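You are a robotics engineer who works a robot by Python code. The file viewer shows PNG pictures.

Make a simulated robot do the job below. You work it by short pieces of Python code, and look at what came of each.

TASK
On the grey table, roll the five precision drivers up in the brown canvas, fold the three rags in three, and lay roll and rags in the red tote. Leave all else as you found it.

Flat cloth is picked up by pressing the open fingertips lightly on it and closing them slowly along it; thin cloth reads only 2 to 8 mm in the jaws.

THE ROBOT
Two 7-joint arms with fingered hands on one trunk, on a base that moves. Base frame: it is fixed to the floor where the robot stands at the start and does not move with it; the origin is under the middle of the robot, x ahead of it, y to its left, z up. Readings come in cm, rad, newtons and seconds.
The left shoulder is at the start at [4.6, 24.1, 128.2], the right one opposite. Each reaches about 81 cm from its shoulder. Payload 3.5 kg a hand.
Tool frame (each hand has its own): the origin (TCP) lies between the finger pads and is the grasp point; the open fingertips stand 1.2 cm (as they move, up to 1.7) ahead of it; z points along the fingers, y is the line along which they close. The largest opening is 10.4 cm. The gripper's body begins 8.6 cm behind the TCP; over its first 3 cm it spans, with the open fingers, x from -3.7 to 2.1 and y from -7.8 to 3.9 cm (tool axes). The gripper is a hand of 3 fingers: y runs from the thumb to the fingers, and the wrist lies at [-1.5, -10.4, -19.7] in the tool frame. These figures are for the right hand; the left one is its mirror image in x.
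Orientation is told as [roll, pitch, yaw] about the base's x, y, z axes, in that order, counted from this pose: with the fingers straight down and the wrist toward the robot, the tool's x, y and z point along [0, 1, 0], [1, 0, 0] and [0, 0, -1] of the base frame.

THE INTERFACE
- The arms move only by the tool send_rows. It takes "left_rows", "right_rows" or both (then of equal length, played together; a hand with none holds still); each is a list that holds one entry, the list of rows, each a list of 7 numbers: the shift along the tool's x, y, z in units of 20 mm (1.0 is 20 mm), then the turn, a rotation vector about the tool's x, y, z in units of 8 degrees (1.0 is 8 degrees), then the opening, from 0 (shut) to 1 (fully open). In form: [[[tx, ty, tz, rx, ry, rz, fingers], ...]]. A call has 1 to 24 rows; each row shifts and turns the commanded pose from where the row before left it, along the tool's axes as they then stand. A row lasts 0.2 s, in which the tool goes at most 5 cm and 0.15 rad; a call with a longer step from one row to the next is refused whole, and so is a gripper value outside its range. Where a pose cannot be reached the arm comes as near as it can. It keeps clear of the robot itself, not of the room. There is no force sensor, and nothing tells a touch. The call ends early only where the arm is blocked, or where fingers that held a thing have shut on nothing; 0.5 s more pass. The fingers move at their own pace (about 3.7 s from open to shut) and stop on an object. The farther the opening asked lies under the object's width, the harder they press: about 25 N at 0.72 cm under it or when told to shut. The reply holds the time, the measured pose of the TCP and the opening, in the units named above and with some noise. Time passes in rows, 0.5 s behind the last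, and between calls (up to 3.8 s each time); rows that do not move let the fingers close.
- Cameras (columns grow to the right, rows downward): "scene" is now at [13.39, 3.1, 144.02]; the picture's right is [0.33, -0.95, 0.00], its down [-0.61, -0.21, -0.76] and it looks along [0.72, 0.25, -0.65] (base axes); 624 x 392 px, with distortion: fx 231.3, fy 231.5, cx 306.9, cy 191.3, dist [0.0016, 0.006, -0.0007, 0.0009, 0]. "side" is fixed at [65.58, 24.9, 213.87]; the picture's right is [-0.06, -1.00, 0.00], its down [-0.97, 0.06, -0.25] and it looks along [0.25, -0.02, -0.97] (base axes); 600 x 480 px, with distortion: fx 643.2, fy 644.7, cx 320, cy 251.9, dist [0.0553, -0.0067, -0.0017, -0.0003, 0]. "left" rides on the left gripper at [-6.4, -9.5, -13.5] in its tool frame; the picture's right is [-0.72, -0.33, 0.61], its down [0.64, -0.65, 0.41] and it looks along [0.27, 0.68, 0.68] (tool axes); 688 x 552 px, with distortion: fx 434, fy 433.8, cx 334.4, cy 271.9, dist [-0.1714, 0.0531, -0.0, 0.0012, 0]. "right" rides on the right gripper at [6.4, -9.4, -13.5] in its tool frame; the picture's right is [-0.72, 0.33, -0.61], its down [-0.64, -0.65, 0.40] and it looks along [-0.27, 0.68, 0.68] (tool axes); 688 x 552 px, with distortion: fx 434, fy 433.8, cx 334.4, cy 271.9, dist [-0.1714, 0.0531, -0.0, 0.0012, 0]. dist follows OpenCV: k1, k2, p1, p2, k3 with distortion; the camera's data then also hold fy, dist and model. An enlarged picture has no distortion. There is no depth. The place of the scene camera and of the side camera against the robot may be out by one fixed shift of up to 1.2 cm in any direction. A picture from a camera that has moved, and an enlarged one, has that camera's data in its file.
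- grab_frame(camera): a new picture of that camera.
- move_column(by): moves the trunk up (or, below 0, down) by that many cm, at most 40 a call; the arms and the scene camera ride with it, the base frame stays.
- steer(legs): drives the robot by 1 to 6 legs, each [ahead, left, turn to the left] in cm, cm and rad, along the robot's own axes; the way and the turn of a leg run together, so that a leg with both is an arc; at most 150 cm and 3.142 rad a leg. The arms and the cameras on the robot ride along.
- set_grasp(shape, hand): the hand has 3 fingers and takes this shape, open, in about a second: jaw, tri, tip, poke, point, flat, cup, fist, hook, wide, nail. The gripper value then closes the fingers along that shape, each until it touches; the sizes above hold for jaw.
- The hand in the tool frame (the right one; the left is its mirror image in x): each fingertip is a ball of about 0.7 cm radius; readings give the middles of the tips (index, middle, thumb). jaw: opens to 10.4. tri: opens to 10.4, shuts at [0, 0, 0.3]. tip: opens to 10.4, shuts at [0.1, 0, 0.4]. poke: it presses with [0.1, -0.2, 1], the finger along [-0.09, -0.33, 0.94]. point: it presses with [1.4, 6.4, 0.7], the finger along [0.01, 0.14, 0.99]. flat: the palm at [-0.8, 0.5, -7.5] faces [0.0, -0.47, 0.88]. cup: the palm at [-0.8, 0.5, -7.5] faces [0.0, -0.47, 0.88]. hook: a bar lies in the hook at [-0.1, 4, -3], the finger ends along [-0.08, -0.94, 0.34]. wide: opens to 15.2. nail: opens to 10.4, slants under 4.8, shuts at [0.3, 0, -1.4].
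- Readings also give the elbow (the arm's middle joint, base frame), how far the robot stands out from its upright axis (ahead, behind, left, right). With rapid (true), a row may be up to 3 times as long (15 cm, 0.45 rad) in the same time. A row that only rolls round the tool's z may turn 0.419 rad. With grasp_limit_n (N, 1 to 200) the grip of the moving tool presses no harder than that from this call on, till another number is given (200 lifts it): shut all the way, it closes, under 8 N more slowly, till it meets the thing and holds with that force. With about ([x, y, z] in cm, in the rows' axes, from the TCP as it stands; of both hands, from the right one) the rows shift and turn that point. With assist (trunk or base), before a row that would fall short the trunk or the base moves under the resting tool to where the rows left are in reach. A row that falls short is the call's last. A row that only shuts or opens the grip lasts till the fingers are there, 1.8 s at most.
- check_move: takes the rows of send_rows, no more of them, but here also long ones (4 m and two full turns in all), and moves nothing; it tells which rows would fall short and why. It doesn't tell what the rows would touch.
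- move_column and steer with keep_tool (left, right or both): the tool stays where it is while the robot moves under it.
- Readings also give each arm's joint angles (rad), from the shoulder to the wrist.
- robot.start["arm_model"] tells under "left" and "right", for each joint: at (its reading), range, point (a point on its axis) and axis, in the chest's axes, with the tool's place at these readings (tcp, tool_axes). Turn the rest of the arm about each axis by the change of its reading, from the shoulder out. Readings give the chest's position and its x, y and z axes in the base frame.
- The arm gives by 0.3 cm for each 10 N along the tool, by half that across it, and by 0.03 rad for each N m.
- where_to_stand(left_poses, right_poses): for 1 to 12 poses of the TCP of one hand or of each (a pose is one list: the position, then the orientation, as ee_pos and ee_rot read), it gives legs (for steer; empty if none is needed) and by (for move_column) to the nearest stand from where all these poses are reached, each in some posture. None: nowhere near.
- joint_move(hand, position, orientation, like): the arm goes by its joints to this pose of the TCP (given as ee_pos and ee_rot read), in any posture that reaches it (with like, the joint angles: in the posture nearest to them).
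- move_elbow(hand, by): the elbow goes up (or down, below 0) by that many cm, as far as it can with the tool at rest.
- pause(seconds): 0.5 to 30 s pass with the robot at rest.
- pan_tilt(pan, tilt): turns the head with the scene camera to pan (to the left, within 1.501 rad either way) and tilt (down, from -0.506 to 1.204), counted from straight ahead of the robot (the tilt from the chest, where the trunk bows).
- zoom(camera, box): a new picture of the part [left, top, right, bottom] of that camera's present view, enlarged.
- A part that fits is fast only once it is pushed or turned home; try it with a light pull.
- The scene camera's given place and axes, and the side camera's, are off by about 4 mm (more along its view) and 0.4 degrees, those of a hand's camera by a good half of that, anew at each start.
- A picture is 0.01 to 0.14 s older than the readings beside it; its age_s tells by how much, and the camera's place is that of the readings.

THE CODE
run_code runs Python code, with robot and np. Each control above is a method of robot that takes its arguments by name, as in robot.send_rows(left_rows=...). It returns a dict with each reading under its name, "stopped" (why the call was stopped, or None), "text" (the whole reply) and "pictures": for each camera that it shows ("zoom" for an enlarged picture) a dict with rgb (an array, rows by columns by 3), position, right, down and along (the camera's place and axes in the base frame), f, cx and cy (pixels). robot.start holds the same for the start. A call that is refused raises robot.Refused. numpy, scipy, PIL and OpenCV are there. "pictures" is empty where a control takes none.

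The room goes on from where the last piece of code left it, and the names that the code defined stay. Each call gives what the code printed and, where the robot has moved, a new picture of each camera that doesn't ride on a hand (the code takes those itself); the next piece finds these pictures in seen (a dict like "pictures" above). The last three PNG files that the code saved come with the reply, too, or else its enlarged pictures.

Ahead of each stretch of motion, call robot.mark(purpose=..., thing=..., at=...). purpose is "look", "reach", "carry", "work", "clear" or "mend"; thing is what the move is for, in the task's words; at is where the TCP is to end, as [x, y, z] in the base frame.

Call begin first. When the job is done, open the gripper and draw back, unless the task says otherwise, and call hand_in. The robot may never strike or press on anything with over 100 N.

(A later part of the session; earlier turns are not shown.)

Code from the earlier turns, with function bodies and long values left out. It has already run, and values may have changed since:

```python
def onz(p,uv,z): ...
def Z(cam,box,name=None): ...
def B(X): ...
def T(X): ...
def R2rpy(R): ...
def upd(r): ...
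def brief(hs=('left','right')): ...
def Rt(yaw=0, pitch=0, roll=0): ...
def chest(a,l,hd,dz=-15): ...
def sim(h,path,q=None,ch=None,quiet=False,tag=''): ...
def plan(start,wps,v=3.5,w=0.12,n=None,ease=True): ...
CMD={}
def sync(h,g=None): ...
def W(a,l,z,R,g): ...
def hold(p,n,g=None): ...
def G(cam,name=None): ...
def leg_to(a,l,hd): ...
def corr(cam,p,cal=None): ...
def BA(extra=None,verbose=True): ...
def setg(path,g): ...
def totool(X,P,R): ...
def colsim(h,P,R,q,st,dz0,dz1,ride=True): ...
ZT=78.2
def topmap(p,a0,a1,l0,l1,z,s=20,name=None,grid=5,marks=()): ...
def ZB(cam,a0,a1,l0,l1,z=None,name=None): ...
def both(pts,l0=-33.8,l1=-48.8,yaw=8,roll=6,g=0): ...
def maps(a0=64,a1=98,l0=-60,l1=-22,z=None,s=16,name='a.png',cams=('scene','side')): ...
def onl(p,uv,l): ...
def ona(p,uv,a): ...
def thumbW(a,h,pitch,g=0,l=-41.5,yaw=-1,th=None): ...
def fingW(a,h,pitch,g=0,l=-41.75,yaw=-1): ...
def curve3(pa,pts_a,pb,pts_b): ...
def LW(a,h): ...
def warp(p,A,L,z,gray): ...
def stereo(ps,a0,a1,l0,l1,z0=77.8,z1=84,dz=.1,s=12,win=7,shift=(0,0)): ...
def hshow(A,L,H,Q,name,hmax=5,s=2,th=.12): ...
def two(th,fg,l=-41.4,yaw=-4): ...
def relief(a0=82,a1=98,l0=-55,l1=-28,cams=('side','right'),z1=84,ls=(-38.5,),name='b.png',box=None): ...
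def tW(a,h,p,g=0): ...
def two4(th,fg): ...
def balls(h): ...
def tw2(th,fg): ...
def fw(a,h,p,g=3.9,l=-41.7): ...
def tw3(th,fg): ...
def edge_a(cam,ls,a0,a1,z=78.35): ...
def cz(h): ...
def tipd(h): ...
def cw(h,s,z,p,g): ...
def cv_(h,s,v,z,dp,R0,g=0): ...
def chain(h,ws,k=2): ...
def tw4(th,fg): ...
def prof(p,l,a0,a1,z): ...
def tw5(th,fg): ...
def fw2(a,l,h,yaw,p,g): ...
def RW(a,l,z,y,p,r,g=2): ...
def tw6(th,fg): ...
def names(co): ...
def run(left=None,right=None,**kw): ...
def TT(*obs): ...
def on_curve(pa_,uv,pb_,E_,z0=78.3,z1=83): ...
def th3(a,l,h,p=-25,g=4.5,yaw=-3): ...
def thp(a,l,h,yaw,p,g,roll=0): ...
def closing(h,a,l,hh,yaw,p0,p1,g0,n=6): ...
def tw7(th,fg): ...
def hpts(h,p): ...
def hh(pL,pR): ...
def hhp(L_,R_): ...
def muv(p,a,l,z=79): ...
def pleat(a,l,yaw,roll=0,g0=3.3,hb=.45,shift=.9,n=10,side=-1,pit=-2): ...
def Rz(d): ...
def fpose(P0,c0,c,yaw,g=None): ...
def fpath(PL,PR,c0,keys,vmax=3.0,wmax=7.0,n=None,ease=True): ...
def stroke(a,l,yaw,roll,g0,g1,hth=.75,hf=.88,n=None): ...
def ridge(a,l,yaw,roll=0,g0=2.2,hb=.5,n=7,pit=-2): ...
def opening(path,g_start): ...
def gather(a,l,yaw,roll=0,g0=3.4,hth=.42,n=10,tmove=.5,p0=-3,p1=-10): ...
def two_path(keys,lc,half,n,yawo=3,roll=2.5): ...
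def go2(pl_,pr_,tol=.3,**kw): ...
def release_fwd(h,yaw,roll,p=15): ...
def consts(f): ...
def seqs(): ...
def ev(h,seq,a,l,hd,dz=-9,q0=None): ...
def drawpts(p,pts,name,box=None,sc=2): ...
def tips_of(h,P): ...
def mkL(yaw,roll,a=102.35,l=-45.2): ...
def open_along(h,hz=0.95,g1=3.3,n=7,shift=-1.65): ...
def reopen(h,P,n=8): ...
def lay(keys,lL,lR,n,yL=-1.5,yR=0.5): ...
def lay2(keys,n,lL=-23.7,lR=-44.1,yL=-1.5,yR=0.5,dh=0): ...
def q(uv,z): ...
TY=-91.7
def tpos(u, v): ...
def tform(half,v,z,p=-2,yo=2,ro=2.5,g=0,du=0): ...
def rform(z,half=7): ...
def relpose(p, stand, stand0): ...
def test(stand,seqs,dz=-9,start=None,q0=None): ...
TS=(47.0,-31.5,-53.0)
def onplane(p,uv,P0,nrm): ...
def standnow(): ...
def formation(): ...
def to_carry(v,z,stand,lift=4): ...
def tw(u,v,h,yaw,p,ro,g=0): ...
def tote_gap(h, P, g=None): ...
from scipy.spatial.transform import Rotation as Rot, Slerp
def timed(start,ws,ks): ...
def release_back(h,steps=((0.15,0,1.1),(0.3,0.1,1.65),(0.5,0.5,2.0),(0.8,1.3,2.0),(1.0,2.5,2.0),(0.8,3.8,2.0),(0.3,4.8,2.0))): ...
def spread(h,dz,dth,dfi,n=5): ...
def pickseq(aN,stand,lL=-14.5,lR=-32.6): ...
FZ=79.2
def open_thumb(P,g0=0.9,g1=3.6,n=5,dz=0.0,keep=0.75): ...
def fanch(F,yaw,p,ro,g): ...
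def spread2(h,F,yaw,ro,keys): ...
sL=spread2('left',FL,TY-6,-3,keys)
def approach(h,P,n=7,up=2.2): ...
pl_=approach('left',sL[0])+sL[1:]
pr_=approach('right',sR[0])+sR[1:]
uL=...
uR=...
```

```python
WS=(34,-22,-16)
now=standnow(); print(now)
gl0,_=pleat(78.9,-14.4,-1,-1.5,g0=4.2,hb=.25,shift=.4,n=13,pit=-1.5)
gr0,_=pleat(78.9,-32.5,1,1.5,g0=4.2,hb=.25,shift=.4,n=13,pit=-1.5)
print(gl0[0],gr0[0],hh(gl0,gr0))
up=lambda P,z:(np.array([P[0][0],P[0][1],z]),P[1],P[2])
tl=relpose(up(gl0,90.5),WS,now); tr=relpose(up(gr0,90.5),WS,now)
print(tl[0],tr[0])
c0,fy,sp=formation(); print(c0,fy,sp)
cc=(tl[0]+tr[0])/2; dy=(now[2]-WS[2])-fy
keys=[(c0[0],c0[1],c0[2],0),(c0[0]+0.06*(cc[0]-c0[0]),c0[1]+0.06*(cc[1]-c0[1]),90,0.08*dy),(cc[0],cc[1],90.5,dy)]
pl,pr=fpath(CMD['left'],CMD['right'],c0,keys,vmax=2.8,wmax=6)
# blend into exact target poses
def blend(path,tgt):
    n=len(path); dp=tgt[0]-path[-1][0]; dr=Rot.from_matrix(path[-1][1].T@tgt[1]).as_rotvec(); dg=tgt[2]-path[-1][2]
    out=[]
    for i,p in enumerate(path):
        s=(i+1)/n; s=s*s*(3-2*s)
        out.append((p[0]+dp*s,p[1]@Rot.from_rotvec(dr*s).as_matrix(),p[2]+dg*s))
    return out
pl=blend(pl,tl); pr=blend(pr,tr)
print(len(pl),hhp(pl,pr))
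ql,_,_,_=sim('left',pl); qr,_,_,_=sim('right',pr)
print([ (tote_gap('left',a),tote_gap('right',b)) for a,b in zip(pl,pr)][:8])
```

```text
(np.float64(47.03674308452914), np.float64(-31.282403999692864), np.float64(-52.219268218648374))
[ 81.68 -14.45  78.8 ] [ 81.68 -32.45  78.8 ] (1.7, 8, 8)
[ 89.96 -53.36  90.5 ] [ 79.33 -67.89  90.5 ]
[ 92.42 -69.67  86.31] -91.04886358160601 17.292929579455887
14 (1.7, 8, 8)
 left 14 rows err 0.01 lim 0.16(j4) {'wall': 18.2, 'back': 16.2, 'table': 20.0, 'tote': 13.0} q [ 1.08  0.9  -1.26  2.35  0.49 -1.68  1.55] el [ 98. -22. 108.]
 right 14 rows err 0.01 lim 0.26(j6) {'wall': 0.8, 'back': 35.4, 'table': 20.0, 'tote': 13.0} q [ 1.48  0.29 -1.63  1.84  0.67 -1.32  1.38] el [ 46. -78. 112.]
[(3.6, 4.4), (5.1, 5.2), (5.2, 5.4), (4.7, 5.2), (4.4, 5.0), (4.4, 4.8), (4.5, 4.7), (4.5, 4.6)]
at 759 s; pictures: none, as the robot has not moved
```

```python
keys=[(c0[0],c0[1],c0[2],0),(c0[0]-0.5,c0[1]+1.0,89,1),(c0[0]-1.5,c0[1]+3,90.6,4)]
pl,pr=fpath(CMD['left'],CMD['right'],c0,keys,vmax=2.4,wmax=6)
print(len(pl))
robot.mark(purpose='reach',thing='white rag',at=B([81.7,-23.4,82.6]).tolist())
ok=go2(pl,pr)
if ok:
    r=robot.steer(legs=[leg_to(*WS)]); upd(r); sync('left',4.4); sync('right',4.4); brief()
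    print(formation())
```

```text
5
 right 5 rows err 0.01 lim 0.18(j6) {'wall': 7.8, 'back': 35.3, 'table': 19.8, 'tote': 12.8} q [ 1.41 -0.07 -1.55  1.48  0.64 -1.83  1.97] el [ 54. -71. 110.]
 left 5 rows err 0.01 lim 0.99(j2) {'wall': 18.1, 'back': 16.1, 'table': 19.8, 'tote': 12.8} q [ 1.29  0.76 -1.22  1.43  1.4  -0.93 -0.13] el [ 99. -28. 110.]
hh (3.7, 8, 8)
left at [ 99.56 -66.17  90.66] err [0.01 0.05 0.06] rot [-0.1 -0.3  0. ] w 4.37
right at [ 82.29 -67.1   90.63] err [0.01 0.01 0.03] rot [-0.1 -0.1  0. ] w 4.29
[5.91 6.01] [5.98 5.93]
left T [ 96.69 -17.97  90.69] rpy [ -2.7  -1.2 -56.2] w 4.37 elbow [ 73.  12. 111.] q [1.306, 0.768, -1.241, 1.443, 1.405, -0.918, -0.124] tips [[-0.55, 2.89, 0.43], [1.12, 2.92, 0.43], [0.03, -2.99, 0.25]]
right T [ 83.55 -29.15  90.68] rpy [  3.1  -1.3 -43.3] w 4.29 elbow [ 63. -50. 110.] q [1.4, -0.072, -1.536, 1.478, 0.627, -1.834, 1.96] tips [[0.63, 2.95, 0.48], [-1.06, 2.83, 0.4], [0.04, -3.0, 0.3]]
t 762.8 base [ 34.12 -22.17] -15.0 chest [ 38.69 -23.3  119.41] bow 7.8 out [66.0, 24.0, 50.0, 30.0] stopped None
(array([ 90.12, -23.56,  90.69]), np.float64(-49.622933890813975), np.float64(17.246106807044885))
at 763 s; pictures: scene, side
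```

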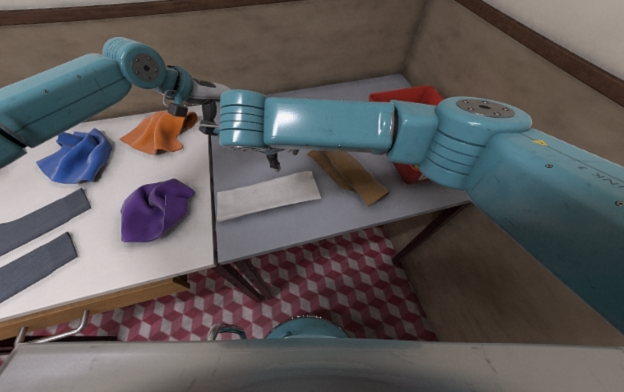

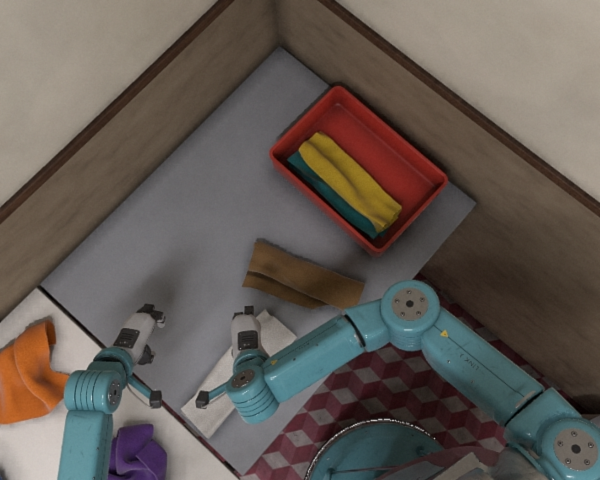

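```python
maps(74,110,-86,-58,z=79.6,s=20,name='a.png',cams=('side',))
maps(72,92,-42,-6,z=ZT+.4,s=18,name='b.png',cams=('scene','side'))
ZB('side',74,112,-86,-58,z=80,name='c.png');
```

```text
at 763 s; pictures: a.png, b.png, c.png
```

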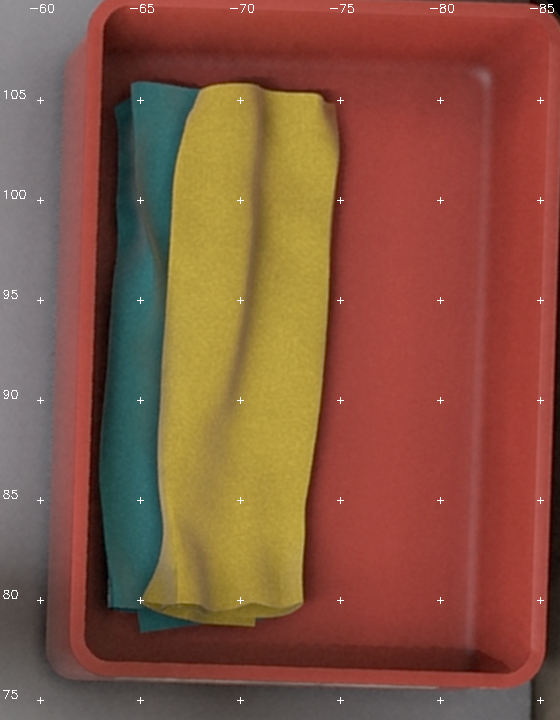

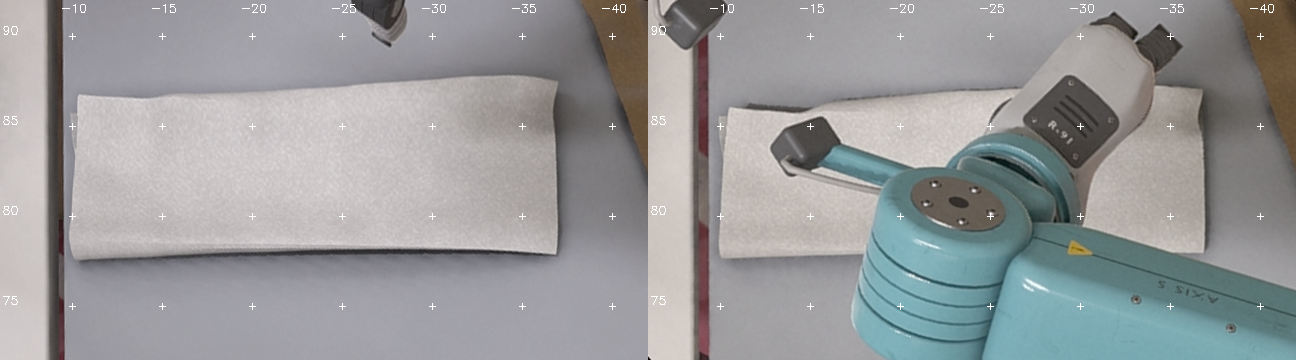

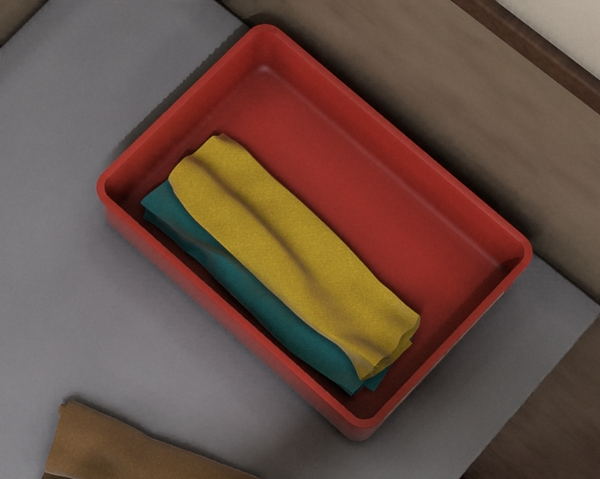

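```python
c0,fy,sp=formation()
tl=up(gl0,82.6); tr=up(gr0,82.6); cc=(tl[0]+tr[0])/2
keys=[(c0[0],c0[1],c0[2],0),(c0[0]+.6*(cc[0]-c0[0]),c0[1]+.6*(cc[1]-c0[1]),87.5,-fy*.62),(cc[0],cc[1],82.6,-fy)]
pl,pr=fpath(CMD['left'],CMD['right'],c0,keys,vmax=2.8,wmax=6)
pl=blend(pl,tl); pr=blend(pr,tr); print(len(pl))
ok=go2(pl,pr)
brief()
pL=G('left','a.png'); pR=G('right','b.png')
```

```text
12
 right 12 rows err 0.01 lim 0.18(j6) {'wall': 19.2, 'back': 43.8, 'table': 15.5, 'tote': 20.6} q [ 1.36  0.28 -1.74  1.73  0.51 -1.19  1.45] el [ 60. -60. 109.]
 left 12 rows err 0.02 lim 0.32(j4) {'wall': 62.3, 'back': 28.2, 'table': 15.5, 'tote': 39.1} q [ 0.91  0.85 -1.32  2.19  0.27 -1.51  1.55] el [ 67.  16. 104.]
hh (1.7, 8, 8)
left at [ 81.77 -14.52  82.6 ] err [ 0.09 -0.08  0.  ] rot [-0.3  0.1 -0. ] w 4.25
right at [ 81.81 -32.52  82.5 ] err [ 0.13 -0.07 -0.1 ] rot [0.1 0.1 0. ] w 4.29
[5.68 5.79] [5.68 5.81]
left T [ 81.77 -14.52  82.6 ] rpy [-1.8 -1.4 -1. ] w 4.25 elbow [ 68.  15. 104.] q [0.909, 0.852, -1.316, 2.192, 0.276, -1.506, 1.55] tips [[-0.65, 2.77, 0.51], [1.06, 2.82, 0.43], [0.02, -2.87, 0.29]]
right T [ 81.81 -32.52  82.5 ] rpy [ 1.6 -1.4  1. ] w 4.29 elbow [ 60. -60. 108.] q [1.349, 0.283, -1.73, 1.73, 0.51, -1.194, 1.44] tips [[0.61, 2.78, 0.44], [-1.06, 2.83, 0.4], [0.08, -2.87, 0.3]]
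t 765.5 base [ 34.13 -22.17] -15.0 chest [ 38.82 -23.38 119.39] bow 7.9 out [56.0, 24.0, 52.0, 36.0] stopped None
at 766 s; pictures: scene, side, a.png, b.png
```

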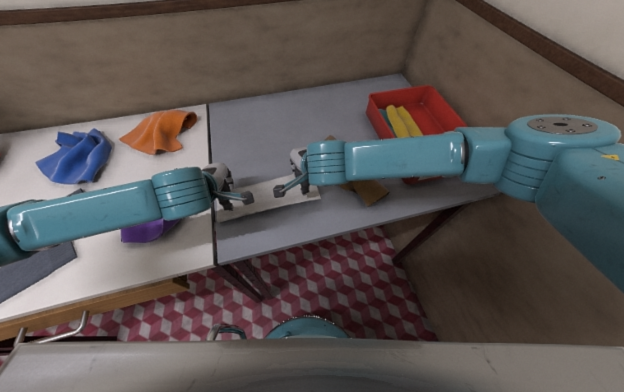

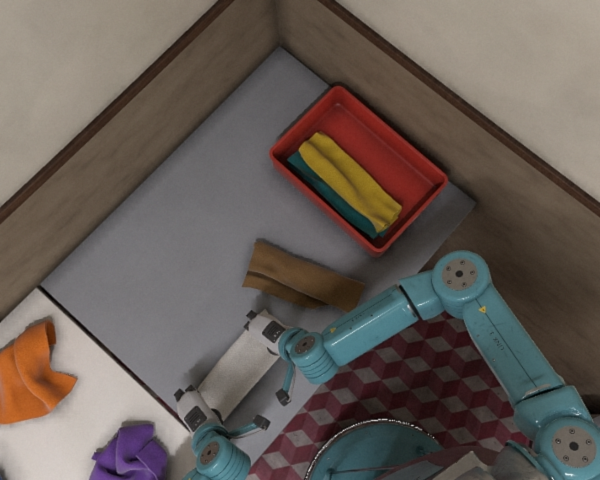

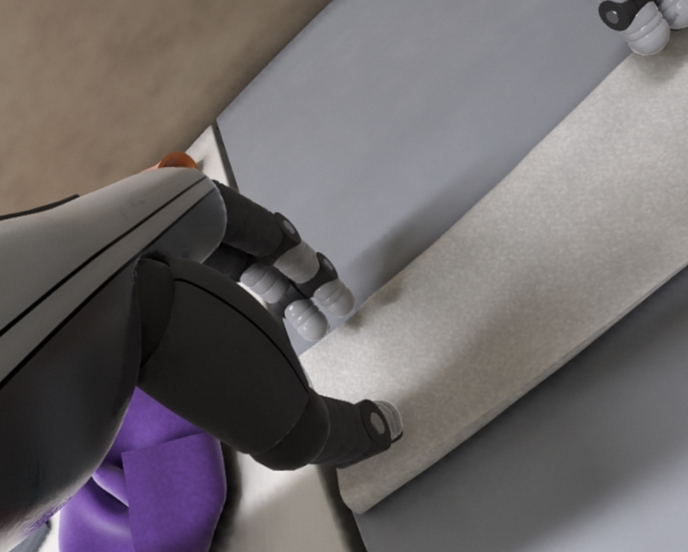

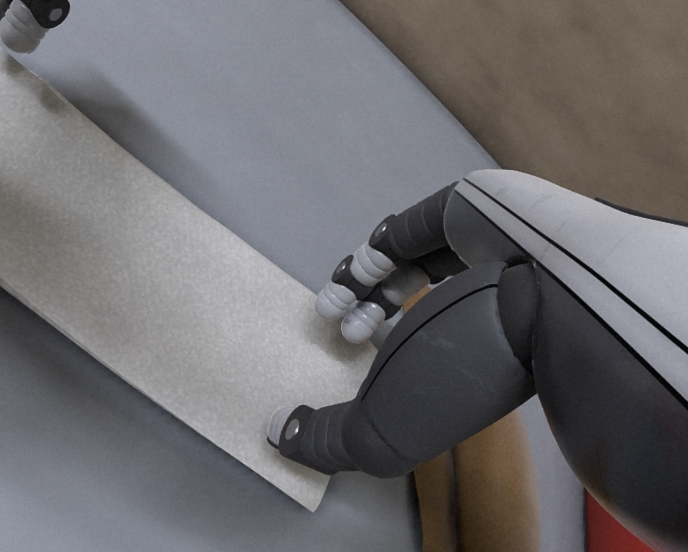

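```python
for z in (78.5,79.0):
    print('z',z)
    print(' L near',[T(onz(pL,uv,z))[:2].round(1).tolist() for uv in [(360,513),(420,476),(500,416),(600,338),(686,268)]])
    print(' L far',[T(onz(pL,uv,z))[:2].round(1).tolist() for uv in [(303,352),(360,308),(440,238),(540,145),(630,55)]])
    print(' R near',[T(onz(pR,uv,z))[:2].round(1).tolist() for uv in [(314,511),(240,458),(150,397),(60,330),(2,288)]])
    print(' R far',[T(onz(pR,uv,z))[:2].round(1).tolist() for uv in [(312,291),(240,238),(150,170),(60,97)]])
Z('left',[300,330,520,540],'a.png'); Z('right',[200,330,420,540],'b.png');
```

```text
z 78.5
 L near [[77.4, -10.1], [77.4, -13.5], [77.6, -17.7], [77.8, -22.6], [77.8, -26.7]]
 L far [[86.9, -10.3], [86.7, -14.6], [86.9, -20.3], [87.3, -27.3], [87.9, -34.0]]
 R near [[77.8, -37.1], [78.0, -32.9], [78.0, -28.3], [77.9, -24.1], [77.8, -21.4]]
 R far [[87.9, -32.2], [87.5, -27.2], [87.0, -21.5], [86.7, -15.7]]
z 79.0
 L near [[77.3, -10.4], [77.3, -13.7], [77.5, -17.8], [77.6, -22.5], [77.6, -26.5]]
 L far [[86.5, -10.6], [86.3, -14.8], [86.4, -20.3], [86.8, -27.1], [87.4, -33.6]]
 R near [[77.6, -36.8], [77.8, -32.7], [77.8, -28.3], [77.8, -24.1], [77.6, -21.6]]
 R far [[87.5, -32.0], [87.0, -27.2], [86.6, -21.6], [86.3, -16.0]]
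at 766 s; pictures: a.png, b.png
```

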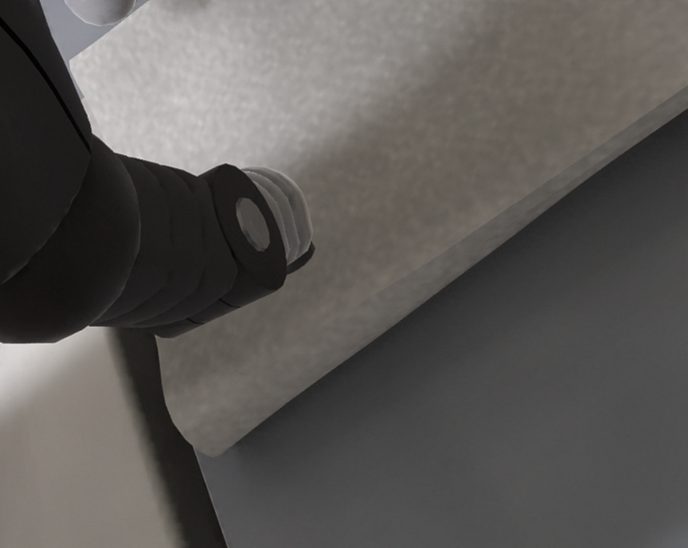

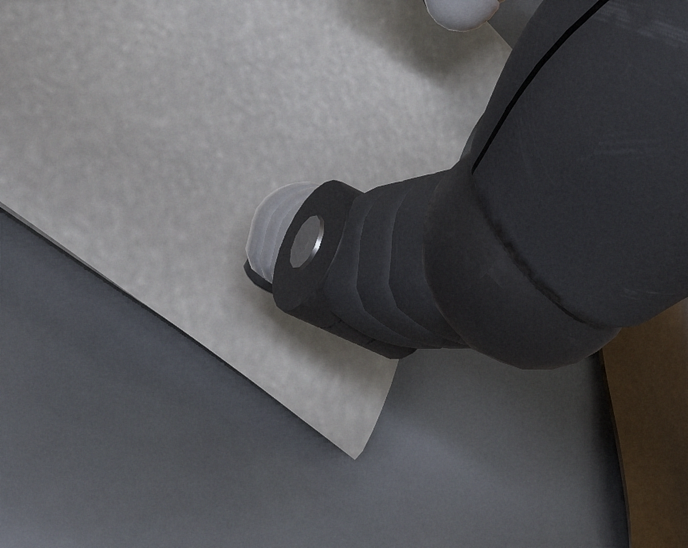

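```python
gl,cl=pleat(78.7,-14.4,-1,-1.5,g0=4.3,hb=.25,shift=.4,n=13,pit=-1.5)
gr,crr=pleat(79.2,-32.5,1,1.5,g0=4.3,hb=.25,shift=.4,n=13,pit=-1.5)
pl=plan(CMD['left'],[gl],n=5)+hold(gl,1)+cl+hold(cl[-1],2)
pr=plan(CMD['right'],[gr],n=5)+hold(gr,1)+crr+hold(crr[-1],2)
robot.mark(purpose='reach',thing='white rag',at=B([82.3,-23.4,78.8]).tolist())
ok=go2(pl,pr,grasp_limit_n=12)
print(balls('left'),balls('right'))
G('left','a.png'); G('right','b.png');
```

```text
right 21 rows err 0.01 lim 0.65(j2) {'wall': 19.2, 'back': 47.0, 'table': 11.7, 'tote': 18.6} q [ 1.29  0.25 -1.76  1.62  0.45 -1.11  1.45] el [ 60. -59. 106.]
 left 21 rows err 0.02 lim 0.33(j4) {'wall': 62.3, 'back': 47.5, 'table': 11.7, 'tote': 38.2} q [ 0.86  0.83 -1.36  2.1   0.19 -1.42  1.57] el [ 67.  15. 103.]
hh (1.7, 8, 8)
left at [ 82.08 -14.61  79.25] err [ 0.15 -0.15  0.45] rot [-0.3 -0.4 -0.2] w 1.29
right at [ 82.49 -32.41  79.21] err [0.06 0.03 0.41] rot [ 0.3 -0.2 -0.1] w 1.29
[1.57 2.41] [1.73 2.03]
[[83.02, -15.21, 0.77], [83.54, -13.56, 0.78], [81.5, -14.83, 0.93]] [[83.46, -31.82, 0.82], [83.46, -33.44, 0.87], [81.79, -32.29, 0.89]]
at 773 s; pictures: scene, side, a.png, b.png
```

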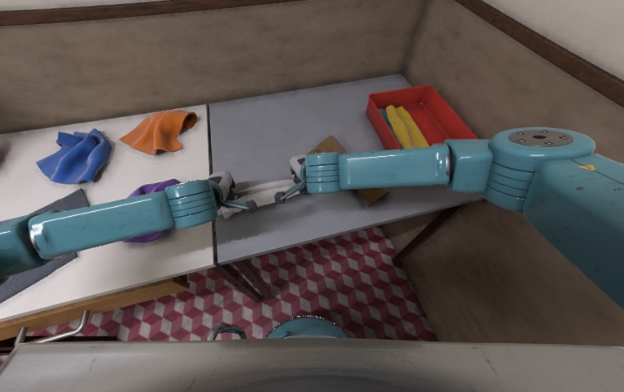

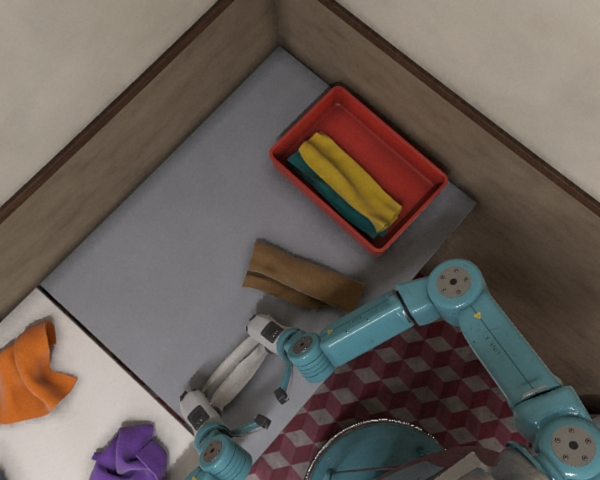

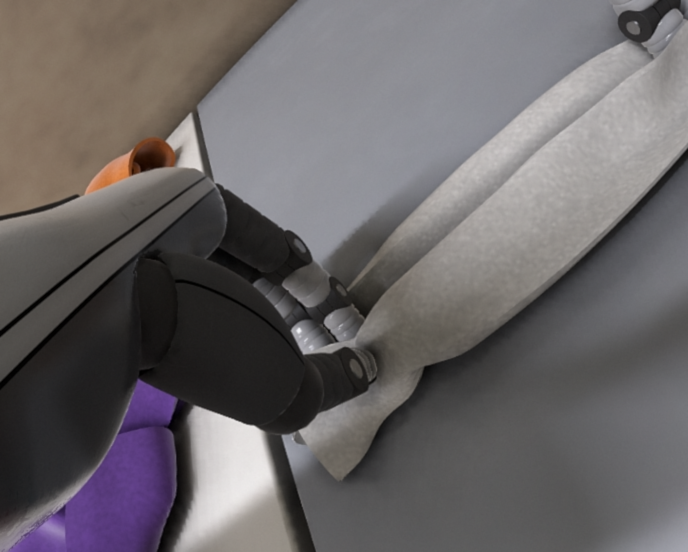

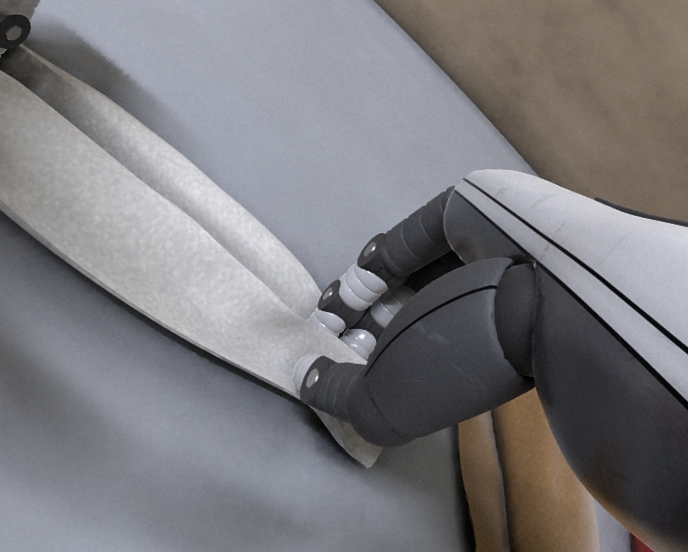

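```python
robot.mark(purpose='carry',thing='white rag',at=B([*tpos(0,2.6),82]).tolist())
pl=plan(CMD['left'],[up(CMD['left'],83.3)],n=6); pr=plan(CMD['right'],[up(CMD['right'],83.3)],n=6)
ok=go2(pl,pr)
pL=G('left','a.png'); pR=G('right','b.png'); ZB('scene',70,92,-42,-6,z=81,name='c.png');
```

```text
right 6 rows err 0.02 lim 0.65(j2) {'wall': 19.3, 'back': 47.0, 'table': 12.1, 'tote': 18.9} q [ 1.37  0.27 -1.72  1.71  0.54 -1.19  1.43] el [ 60. -59. 109.]
 left 6 rows err 0.01 lim 0.32(j4) {'wall': 62.3, 'back': 47.5, 'table': 12.1, 'tote': 38.3} q [ 0.91  0.85 -1.3   2.2   0.29 -1.52  1.53] el [ 67.  15. 104.]
hh (1.7, 8, 8)
left at [ 81.98 -14.48  83.3 ] err [ 0.05 -0.03  0.  ] rot [-0.2  0.1 -0.2] w 0.89
right at [ 82.51 -32.45  83.24] err [ 0.08 -0.01 -0.06] rot [ 0.2  0.1 -0.1] w 1.07
[1.43 1.94] [1.66 2.03]
at 774 s; pictures: scene, side, a.png, b.png, c.png
```

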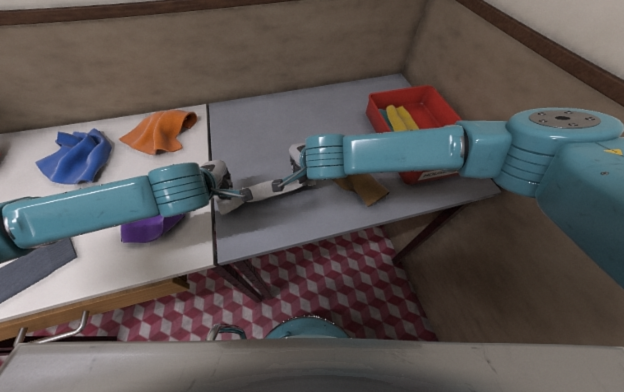

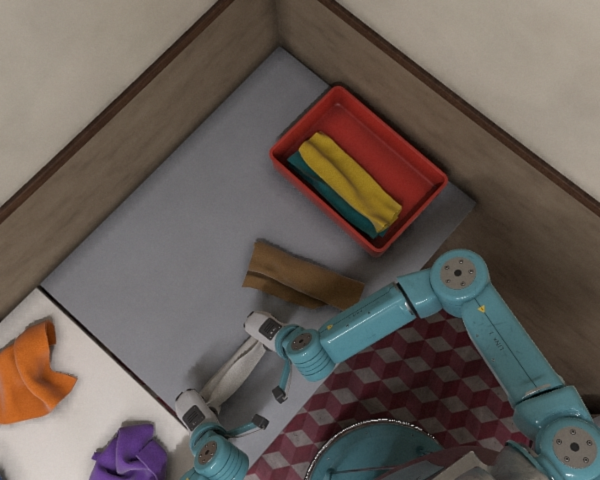

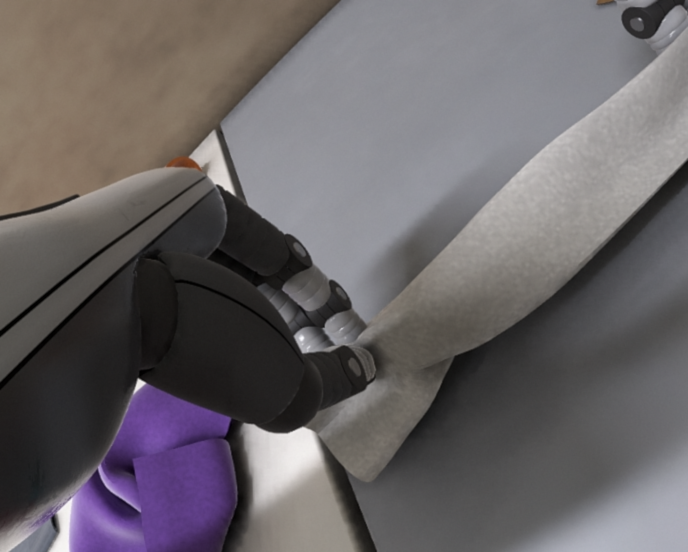

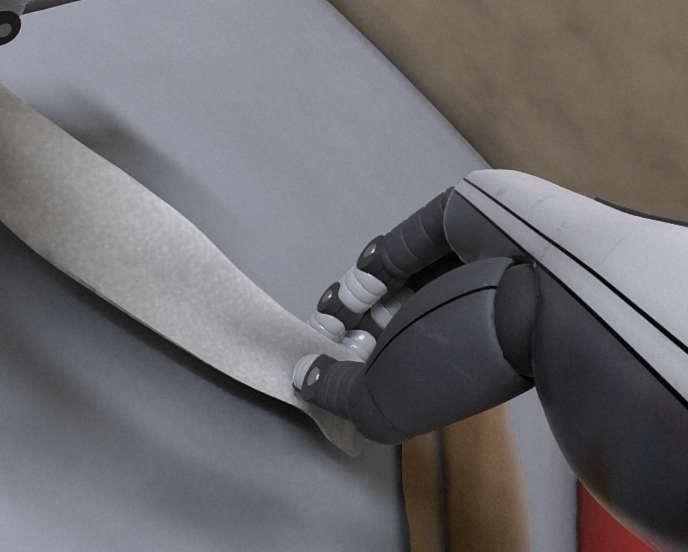

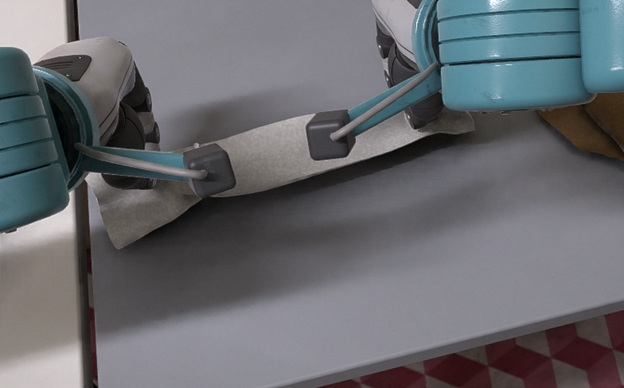

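```python
(pl,pr),cc,dy=to_carry(0.1,94.5,TS)
print(len(pl),cc,dy)
ok=go2(pl,pr)
if ok:
    G('left','a.png'); G('right','b.png');
```

```text
19 [ 94.19 -26.24  94.5 ] -55.26927842298845
 right 19 rows err 0.02 lim 0.12(j6) {'wall': 19.2, 'back': 37.7, 'table': 16.8, 'tote': 21.2} q [ 1.51 -0.14 -1.5   1.26  0.73 -1.88  1.97] el [ 64. -48. 114.]
 left 19 rows err 0.01 lim 0.28(j4) {'wall': 62.3, 'back': 23.1, 'table': 16.8, 'tote': 39.4} q [ 1.39  0.59 -1.15  1.18  1.41 -1.03 -0.24] el [ 75.   7. 112.]
hh (1.7, 8, 8)
left at [101.51 -21.06  94.46] err [ 0.07 -0.15 -0.04] rot [-0.1  0.2 -0. ] w 0.89
right at [ 87.02 -31.57  94.42] err [ 0.08 -0.   -0.08] rot [0.2 0.3 0. ] w 1.04
[1.43 1.94] [1.74 2.  ]
at 779 s; pictures: scene, side, a.png, b.png
```

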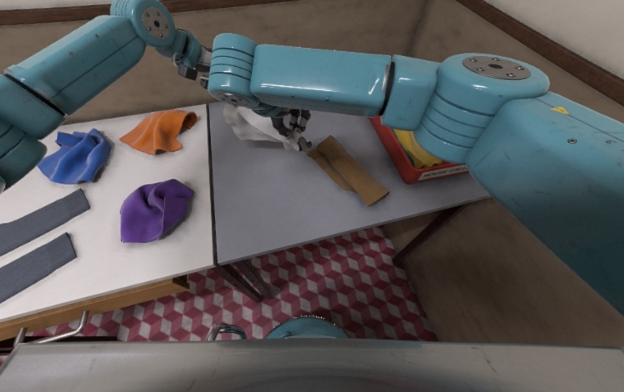

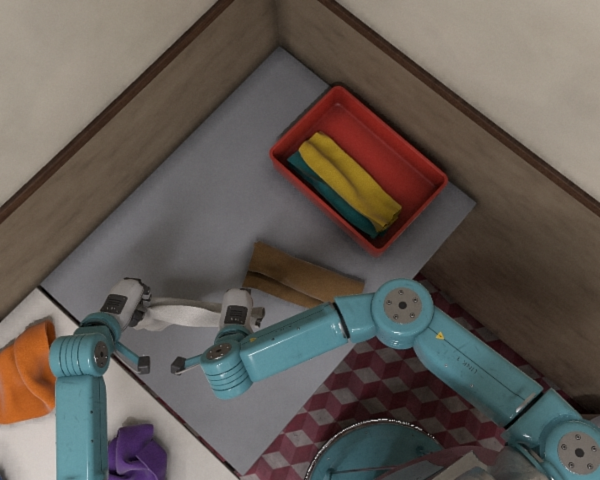

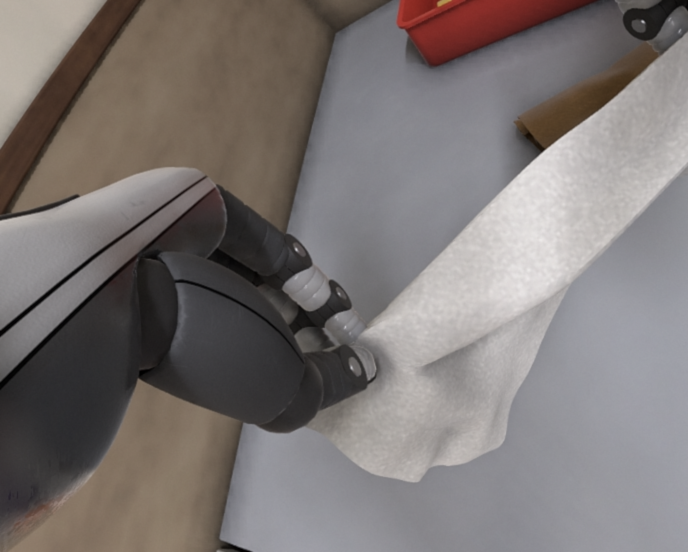

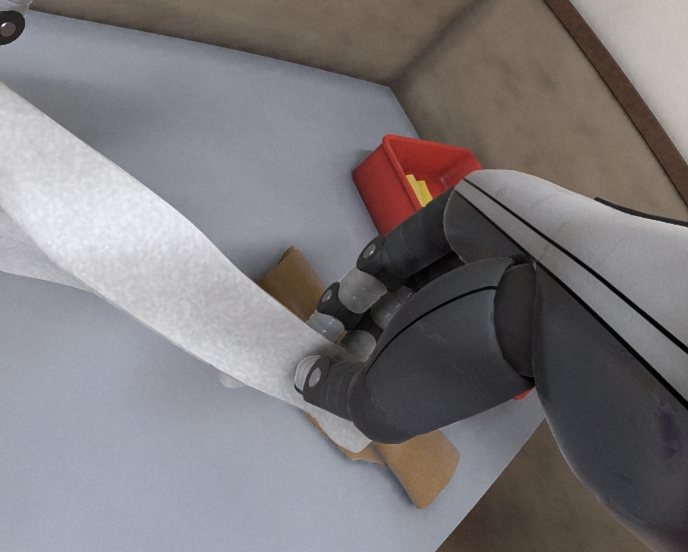

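```python
pS=Z('scene',[200,80,340,170],'a.png'); pD=Z('side',[100,260,270,370],'b.png'); pLz=Z('left',[270,230,620,510],'c.png')
```

```text
at 779 s; pictures: a.png, b.png, c.png
```

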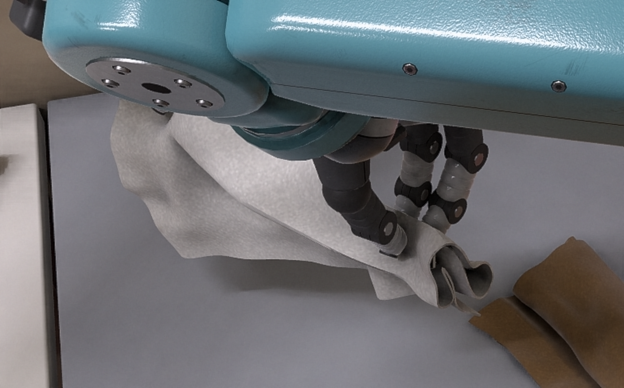

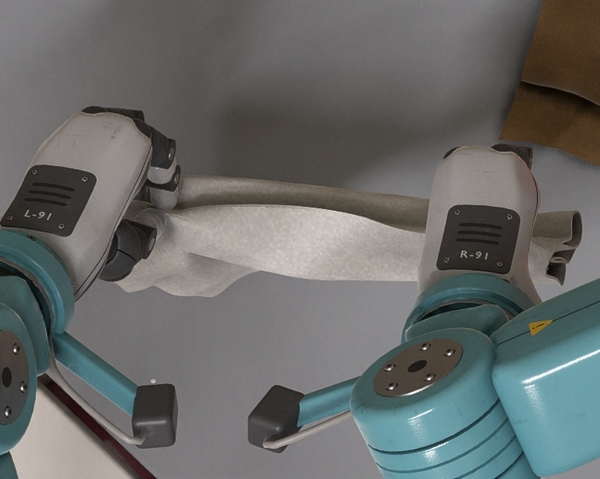

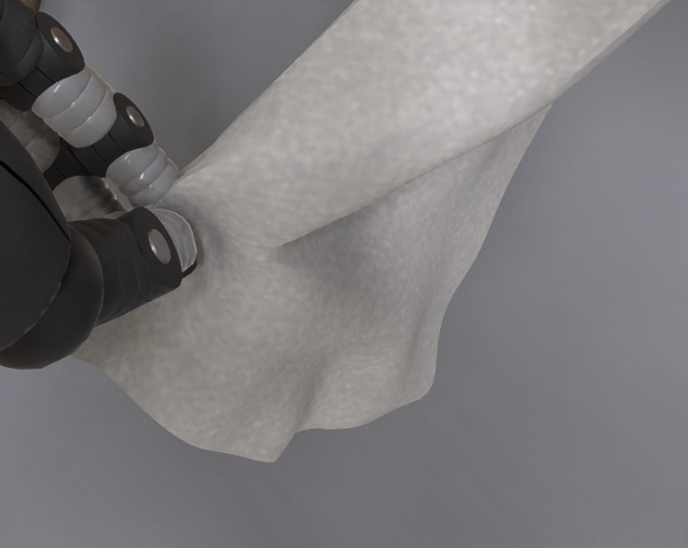

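```python
cS=corr('scene',pS); cD=corr('side',pD)
print(TT((cS,(128,186)),(cD,(128,290)),(pLz,(272,462))))
print(TT((cS,(186,257)),(cD,(213,296)),(pLz,(430,392))))
print(TT((cS,(128,186)),(pLz,(272,462))),TT((cD,(128,290)),(pLz,(272,462))))
print(TT((cS,(186,257)),(pLz,(430,392))),TT((cD,(213,296)),(pLz,(430,392))))
pR=G('right'); 
print(TT((cS,(380,298)),(pR,(222,385))))
print(CMD['left'][0],CMD['right'][0],formation())
pRz=Z('right',[0,150,420,486],'a.png'); pS2=Z('scene',[270,115,325,160],'b.png')
```

```text
[101.1  -16.88  10.44]
[ 98.45 -19.35   6.4 ]
[100.86 -16.94  10.67] [101.37 -16.8    9.7 ]
[ 98.26 -19.34   6.58] [ 98.59 -19.36   5.9 ]
[ 87.88 -30.16  10.56]
[101.44 -20.91  94.5 ] [ 86.94 -31.57  94.5 ] (array([ 94.19, -26.24,  94.5 ]), np.float64(-53.67701153514487), np.float64(17.994205476525305))
at 779 s; pictures: a.png, b.png
```

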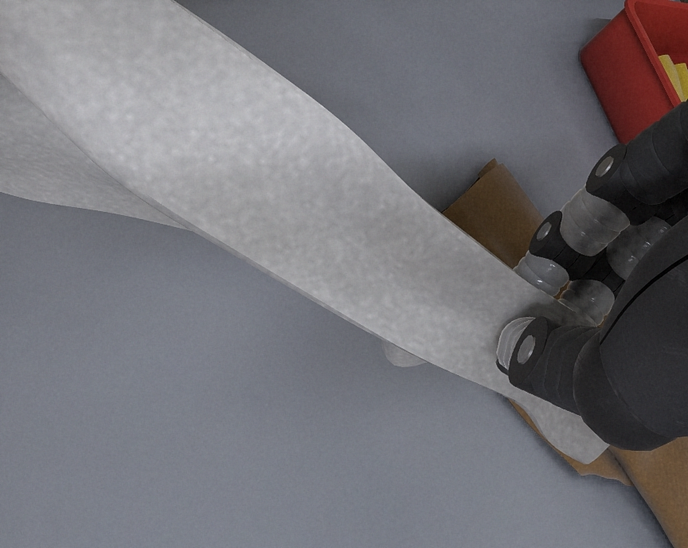

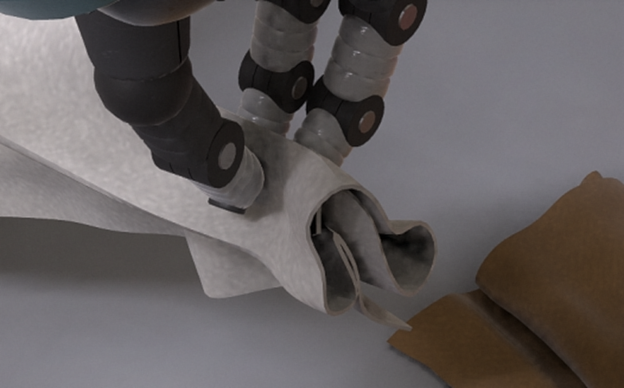

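```python
now=standnow()
print(np.degrees(R2rpy(CMD['left'][1])).round(1) if False else '', chest(*TS,-9) if False else '')
def tw2(u,v,z,yaw,p,ro,g=0):
    a=tpos(u,v); return W(a[0],a[1],z,Rt(TY+yaw,p,ro),g)
# formation-relative yaws of the hands
for h in ('left','right'):
    y=CMD[h][1][:,1]; print(h,np.degrees(np.arctan2(y[1],y[0]))-formation()[1])
def both(u,v,z,p=-1.5,dv=0,dz=0):
    return tw2(u+8.98,v+dv,z+dz,-2.6,p,-1.5), tw2(u-8.98,v-dv,z-dz,-0.6,p,1.5)
seqs=[both(2,-3.5,97.5),both(2.5,-5.5,90),both(1.5,-2,86),both(.7,1.5,83.2),both(.5,3.4,82.2)]
st=[relpose(CMD[h],now,TS) for h in ('left','right')]
print(st[0][0],st[1][0])
print(test(TS,seqs))
for s in seqs: print(tote_gap('left',s[0],1),tote_gap('right',s[1],1),tote_gap('left',s[0],3.6),hh(*s))
```

```text
left -2.5922668878436
right -0.5922668878435928
[100.8  -71.97  94.5 ] [ 82.81 -71.43  94.5 ]
{'left': ([0.0, 0.0, 0.0, 0.0, 0.0], [12.5, 10.5, 12.3, 15.8, 19.5], array([ 1.14,  0.63, -1.14,  1.17,  1.38, -0.82, -0.36])), 'right': ([0.0, 0.0, 0.0, 0.0, 0.0], [8.3, 8.6, 9.6, 10.7, 12.3], array([ 1.33, -0.26, -1.7 ,  1.06,  0.66, -1.69,  2.1 ]))}
11.8 12.8 11.8 (1.7, 8, 8)
4.4 5.3 4.3 (1.7, 8, 8)
2.3 5.3 2.2 (1.7, 8, 8)
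2.9 4.5 2.9 (1.7, 8, 8)
2.4 2.4 1.8 (1.7, 8, 8)
at 779 s; pictures: none, as the robot has not moved
```

```python
s0=both(1.5,-3.0,97.6)
tl=relpose(s0[0],TS,now); tr=relpose(s0[1],TS,now)
pl=plan(CMD['left'],[tl],n=5); pr=plan(CMD['right'],[tr],n=5)
ok=go2(pl,pr)
if ok:
    r=robot.steer(legs=[leg_to(*TS)]); upd(r); sync('left',0); sync('right',0); brief(); print(formation())
    pL=G('left','a.png'); pR=G('right','b.png')
```

```text
right 5 rows err 0.02 lim 0.16(j6) {'wall': 30.9, 'back': 34.6, 'table': 27.8, 'tote': 27.7} q [ 1.62 -0.15 -1.51  1.13  0.82 -1.81  1.88] el [ 65. -48. 117.]
 left 5 rows err 0.02 lim 0.85(j2) {'wall': 64.8, 'back': 20.1, 'table': 27.6, 'tote': 47.2} q [ 1.48  0.45 -1.11  0.93  1.43 -1.09 -0.36] el [ 77.   3. 114.]
hh (1.7, 8, 8)
left at [104.52 -22.67  97.59] err [ 0.06 -0.14 -0.01] rot [-0.1  0.2  0.1] w 0.89
right at [ 90.06 -33.2   97.49] err [ 0.07 -0.03 -0.11] rot [0.2 0.3 0.2] w 1.04
[1.43 1.94] [1.74 2.  ]
left T [102.13 -75.28  97.56] rpy [ -1.6  -1.5 -94.3] w 0.67 elbow [ 96. -38. 114.] q [1.48, 0.438, -1.108, 0.915, 1.433, -1.093, -0.36] tips [[-0.6, 1.04, 0.34], [1.15, 0.92, 0.25], [-0.23, -0.37, 0.06]]
right T [ 84.22 -74.66  97.51] rpy [  1.4  -1.2 -92.2] w 0.7 elbow [ 56. -70. 118.] q [1.655, -0.147, -1.567, 1.124, 0.881, -1.777, 1.901] tips [[0.59, 0.89, 0.28], [-1.13, 0.88, 0.29], [-0.14, -0.63, 0.23]]
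t 783.0 base [ 46.94 -31.2 ] -52.7 chest [ 49.96 -35.34 119.35] bow 7.9 out [74.0, 24.0, 42.0, 30.0] stopped None
(array([ 93.18, -74.97,  97.53]), np.float64(-91.96714333058722), np.float64(17.921576381557518))
at 783 s; pictures: scene, side, a.png, b.png
```

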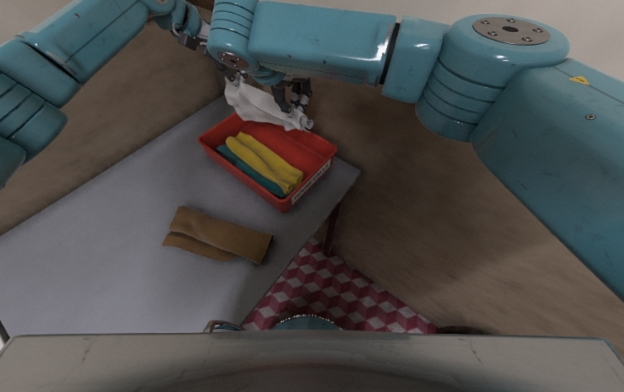

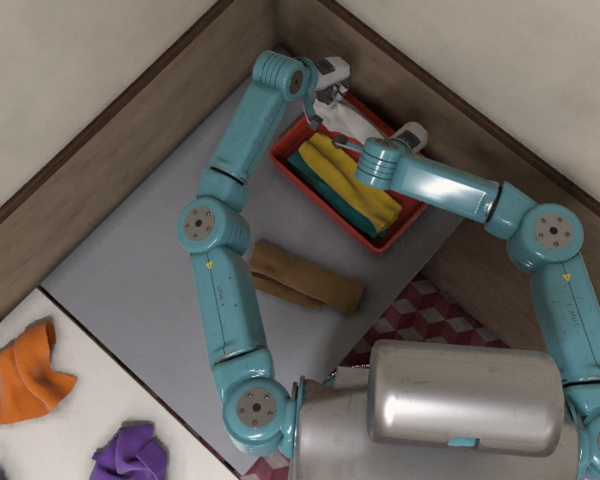

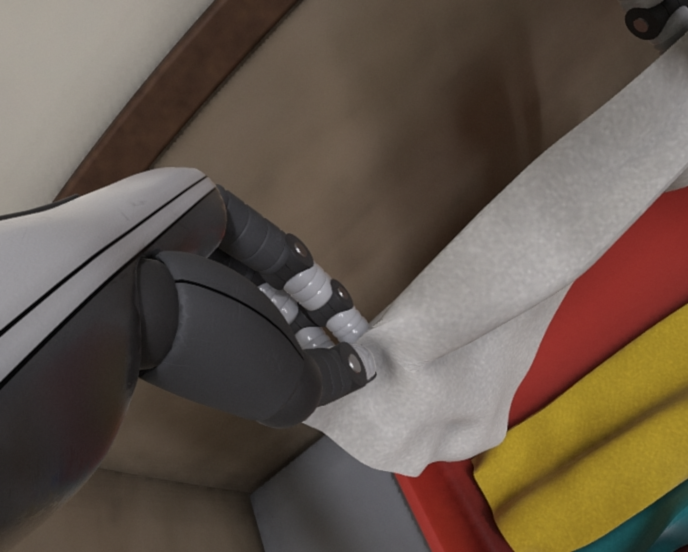

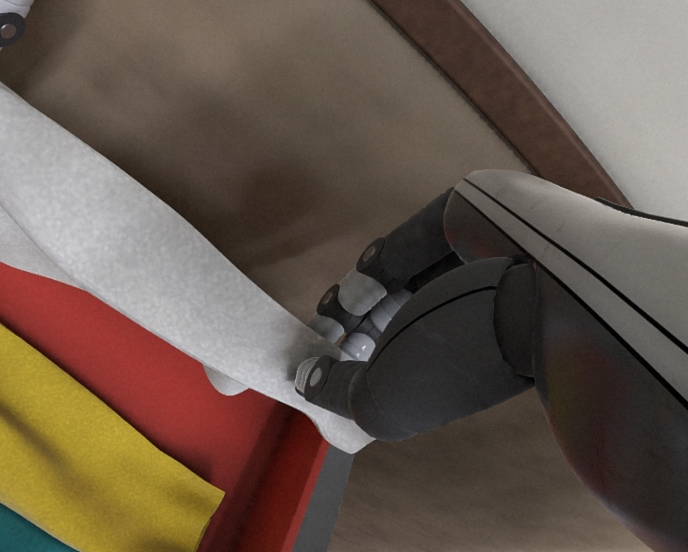

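```python
pS=corr('scene',Z('scene',[205,60,335,142],'a.png')); pD=corr('side',Z('side',[280,60,440,188],'b.png')); pLz=Z('left',[270,230,620,510],'c.png')
```

```text
at 783 s; pictures: a.png, b.png, c.png
```

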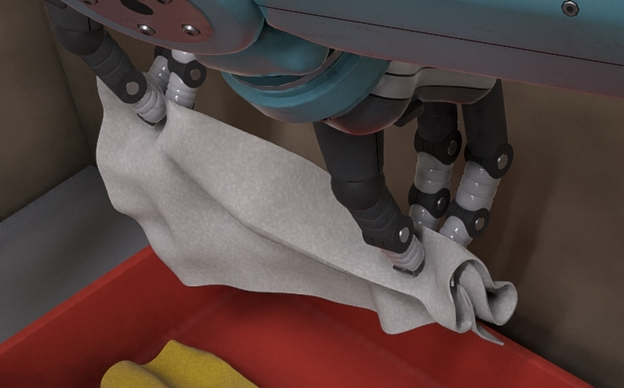

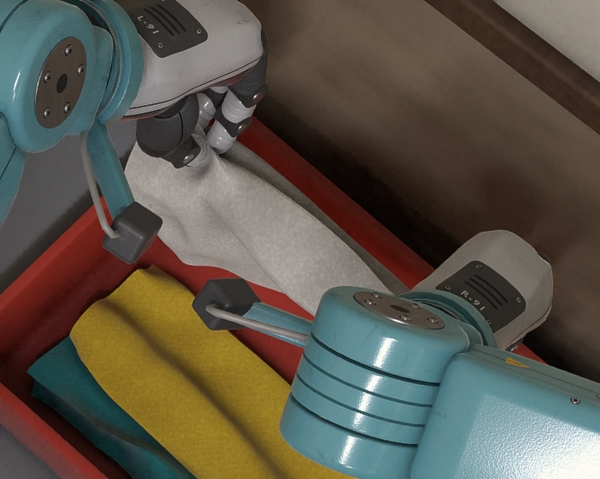

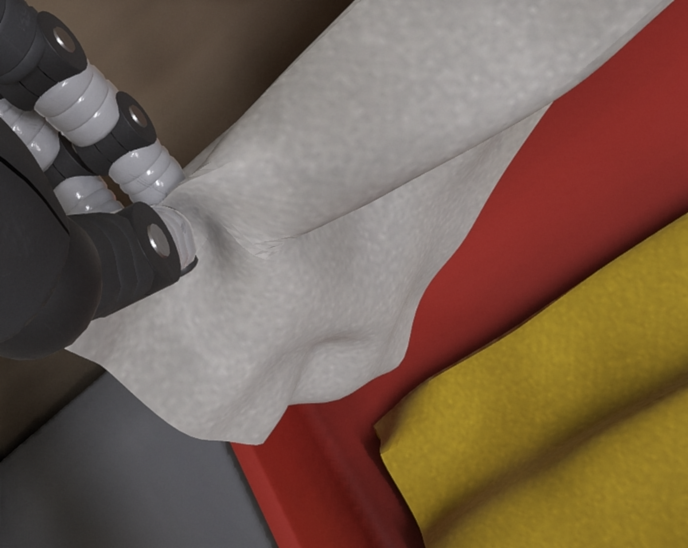

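```python
ks=[both(2.2,-5.6,93.0),both(2.4,-6.0,89.8),both(1.6,-2.7,86.4),both(.8,1.2,83.5),both(.4,3.4,82.2)]
n=[3,3,5,5,4]
pl=timed(CMD['left'],[k[0] for k in ks],n); pr=timed(CMD['right'],[k[1] for k in ks],n)
print(min(tote_gap('left',p,1) for p in pl),min(tote_gap('right',p,1) for p in pr))
robot.mark(purpose='carry',thing='white rag',at=B([*tpos(.4,3.4),82.2]).tolist())
ok=go2(pl,pr)
G('left','a.png'); G('right','b.png'); ZB('scene',74,112,-86,-58,z=82,name='c.png');
```

```text
2.2 2.4
 right 20 rows err 0.02 lim 0.14(j2) {'wall': 8.4, 'back': 32.3, 'table': 15.1, 'tote': 8.1} q [ 1.36 -0.26 -1.75  1.05  0.72 -1.65  2.12] el [ 56. -66. 109.]
 left 20 rows err 0.02 lim 0.32(j4) {'wall': 10.0, 'back': 15.2, 'table': 15.1, 'tote': 8.1} q [ 1.14  0.61 -1.13  1.13  1.38 -0.82 -0.38] el [ 96. -31. 106.]
hh (1.7, 8, 8)
left at [101.26 -68.7   82.25] err [-0.01 -0.02  0.05] rot [-0.1  0.1  0. ] w 0.7
right at [ 83.3  -68.19  82.2 ] err [-0.02 -0.04  0.  ] rot [ 0.  -0.1  0.1] w 0.7
[1.48 1.9 ] [1.69 1.81]
at 788 s; pictures: scene, side, a.png, b.png, c.png
```

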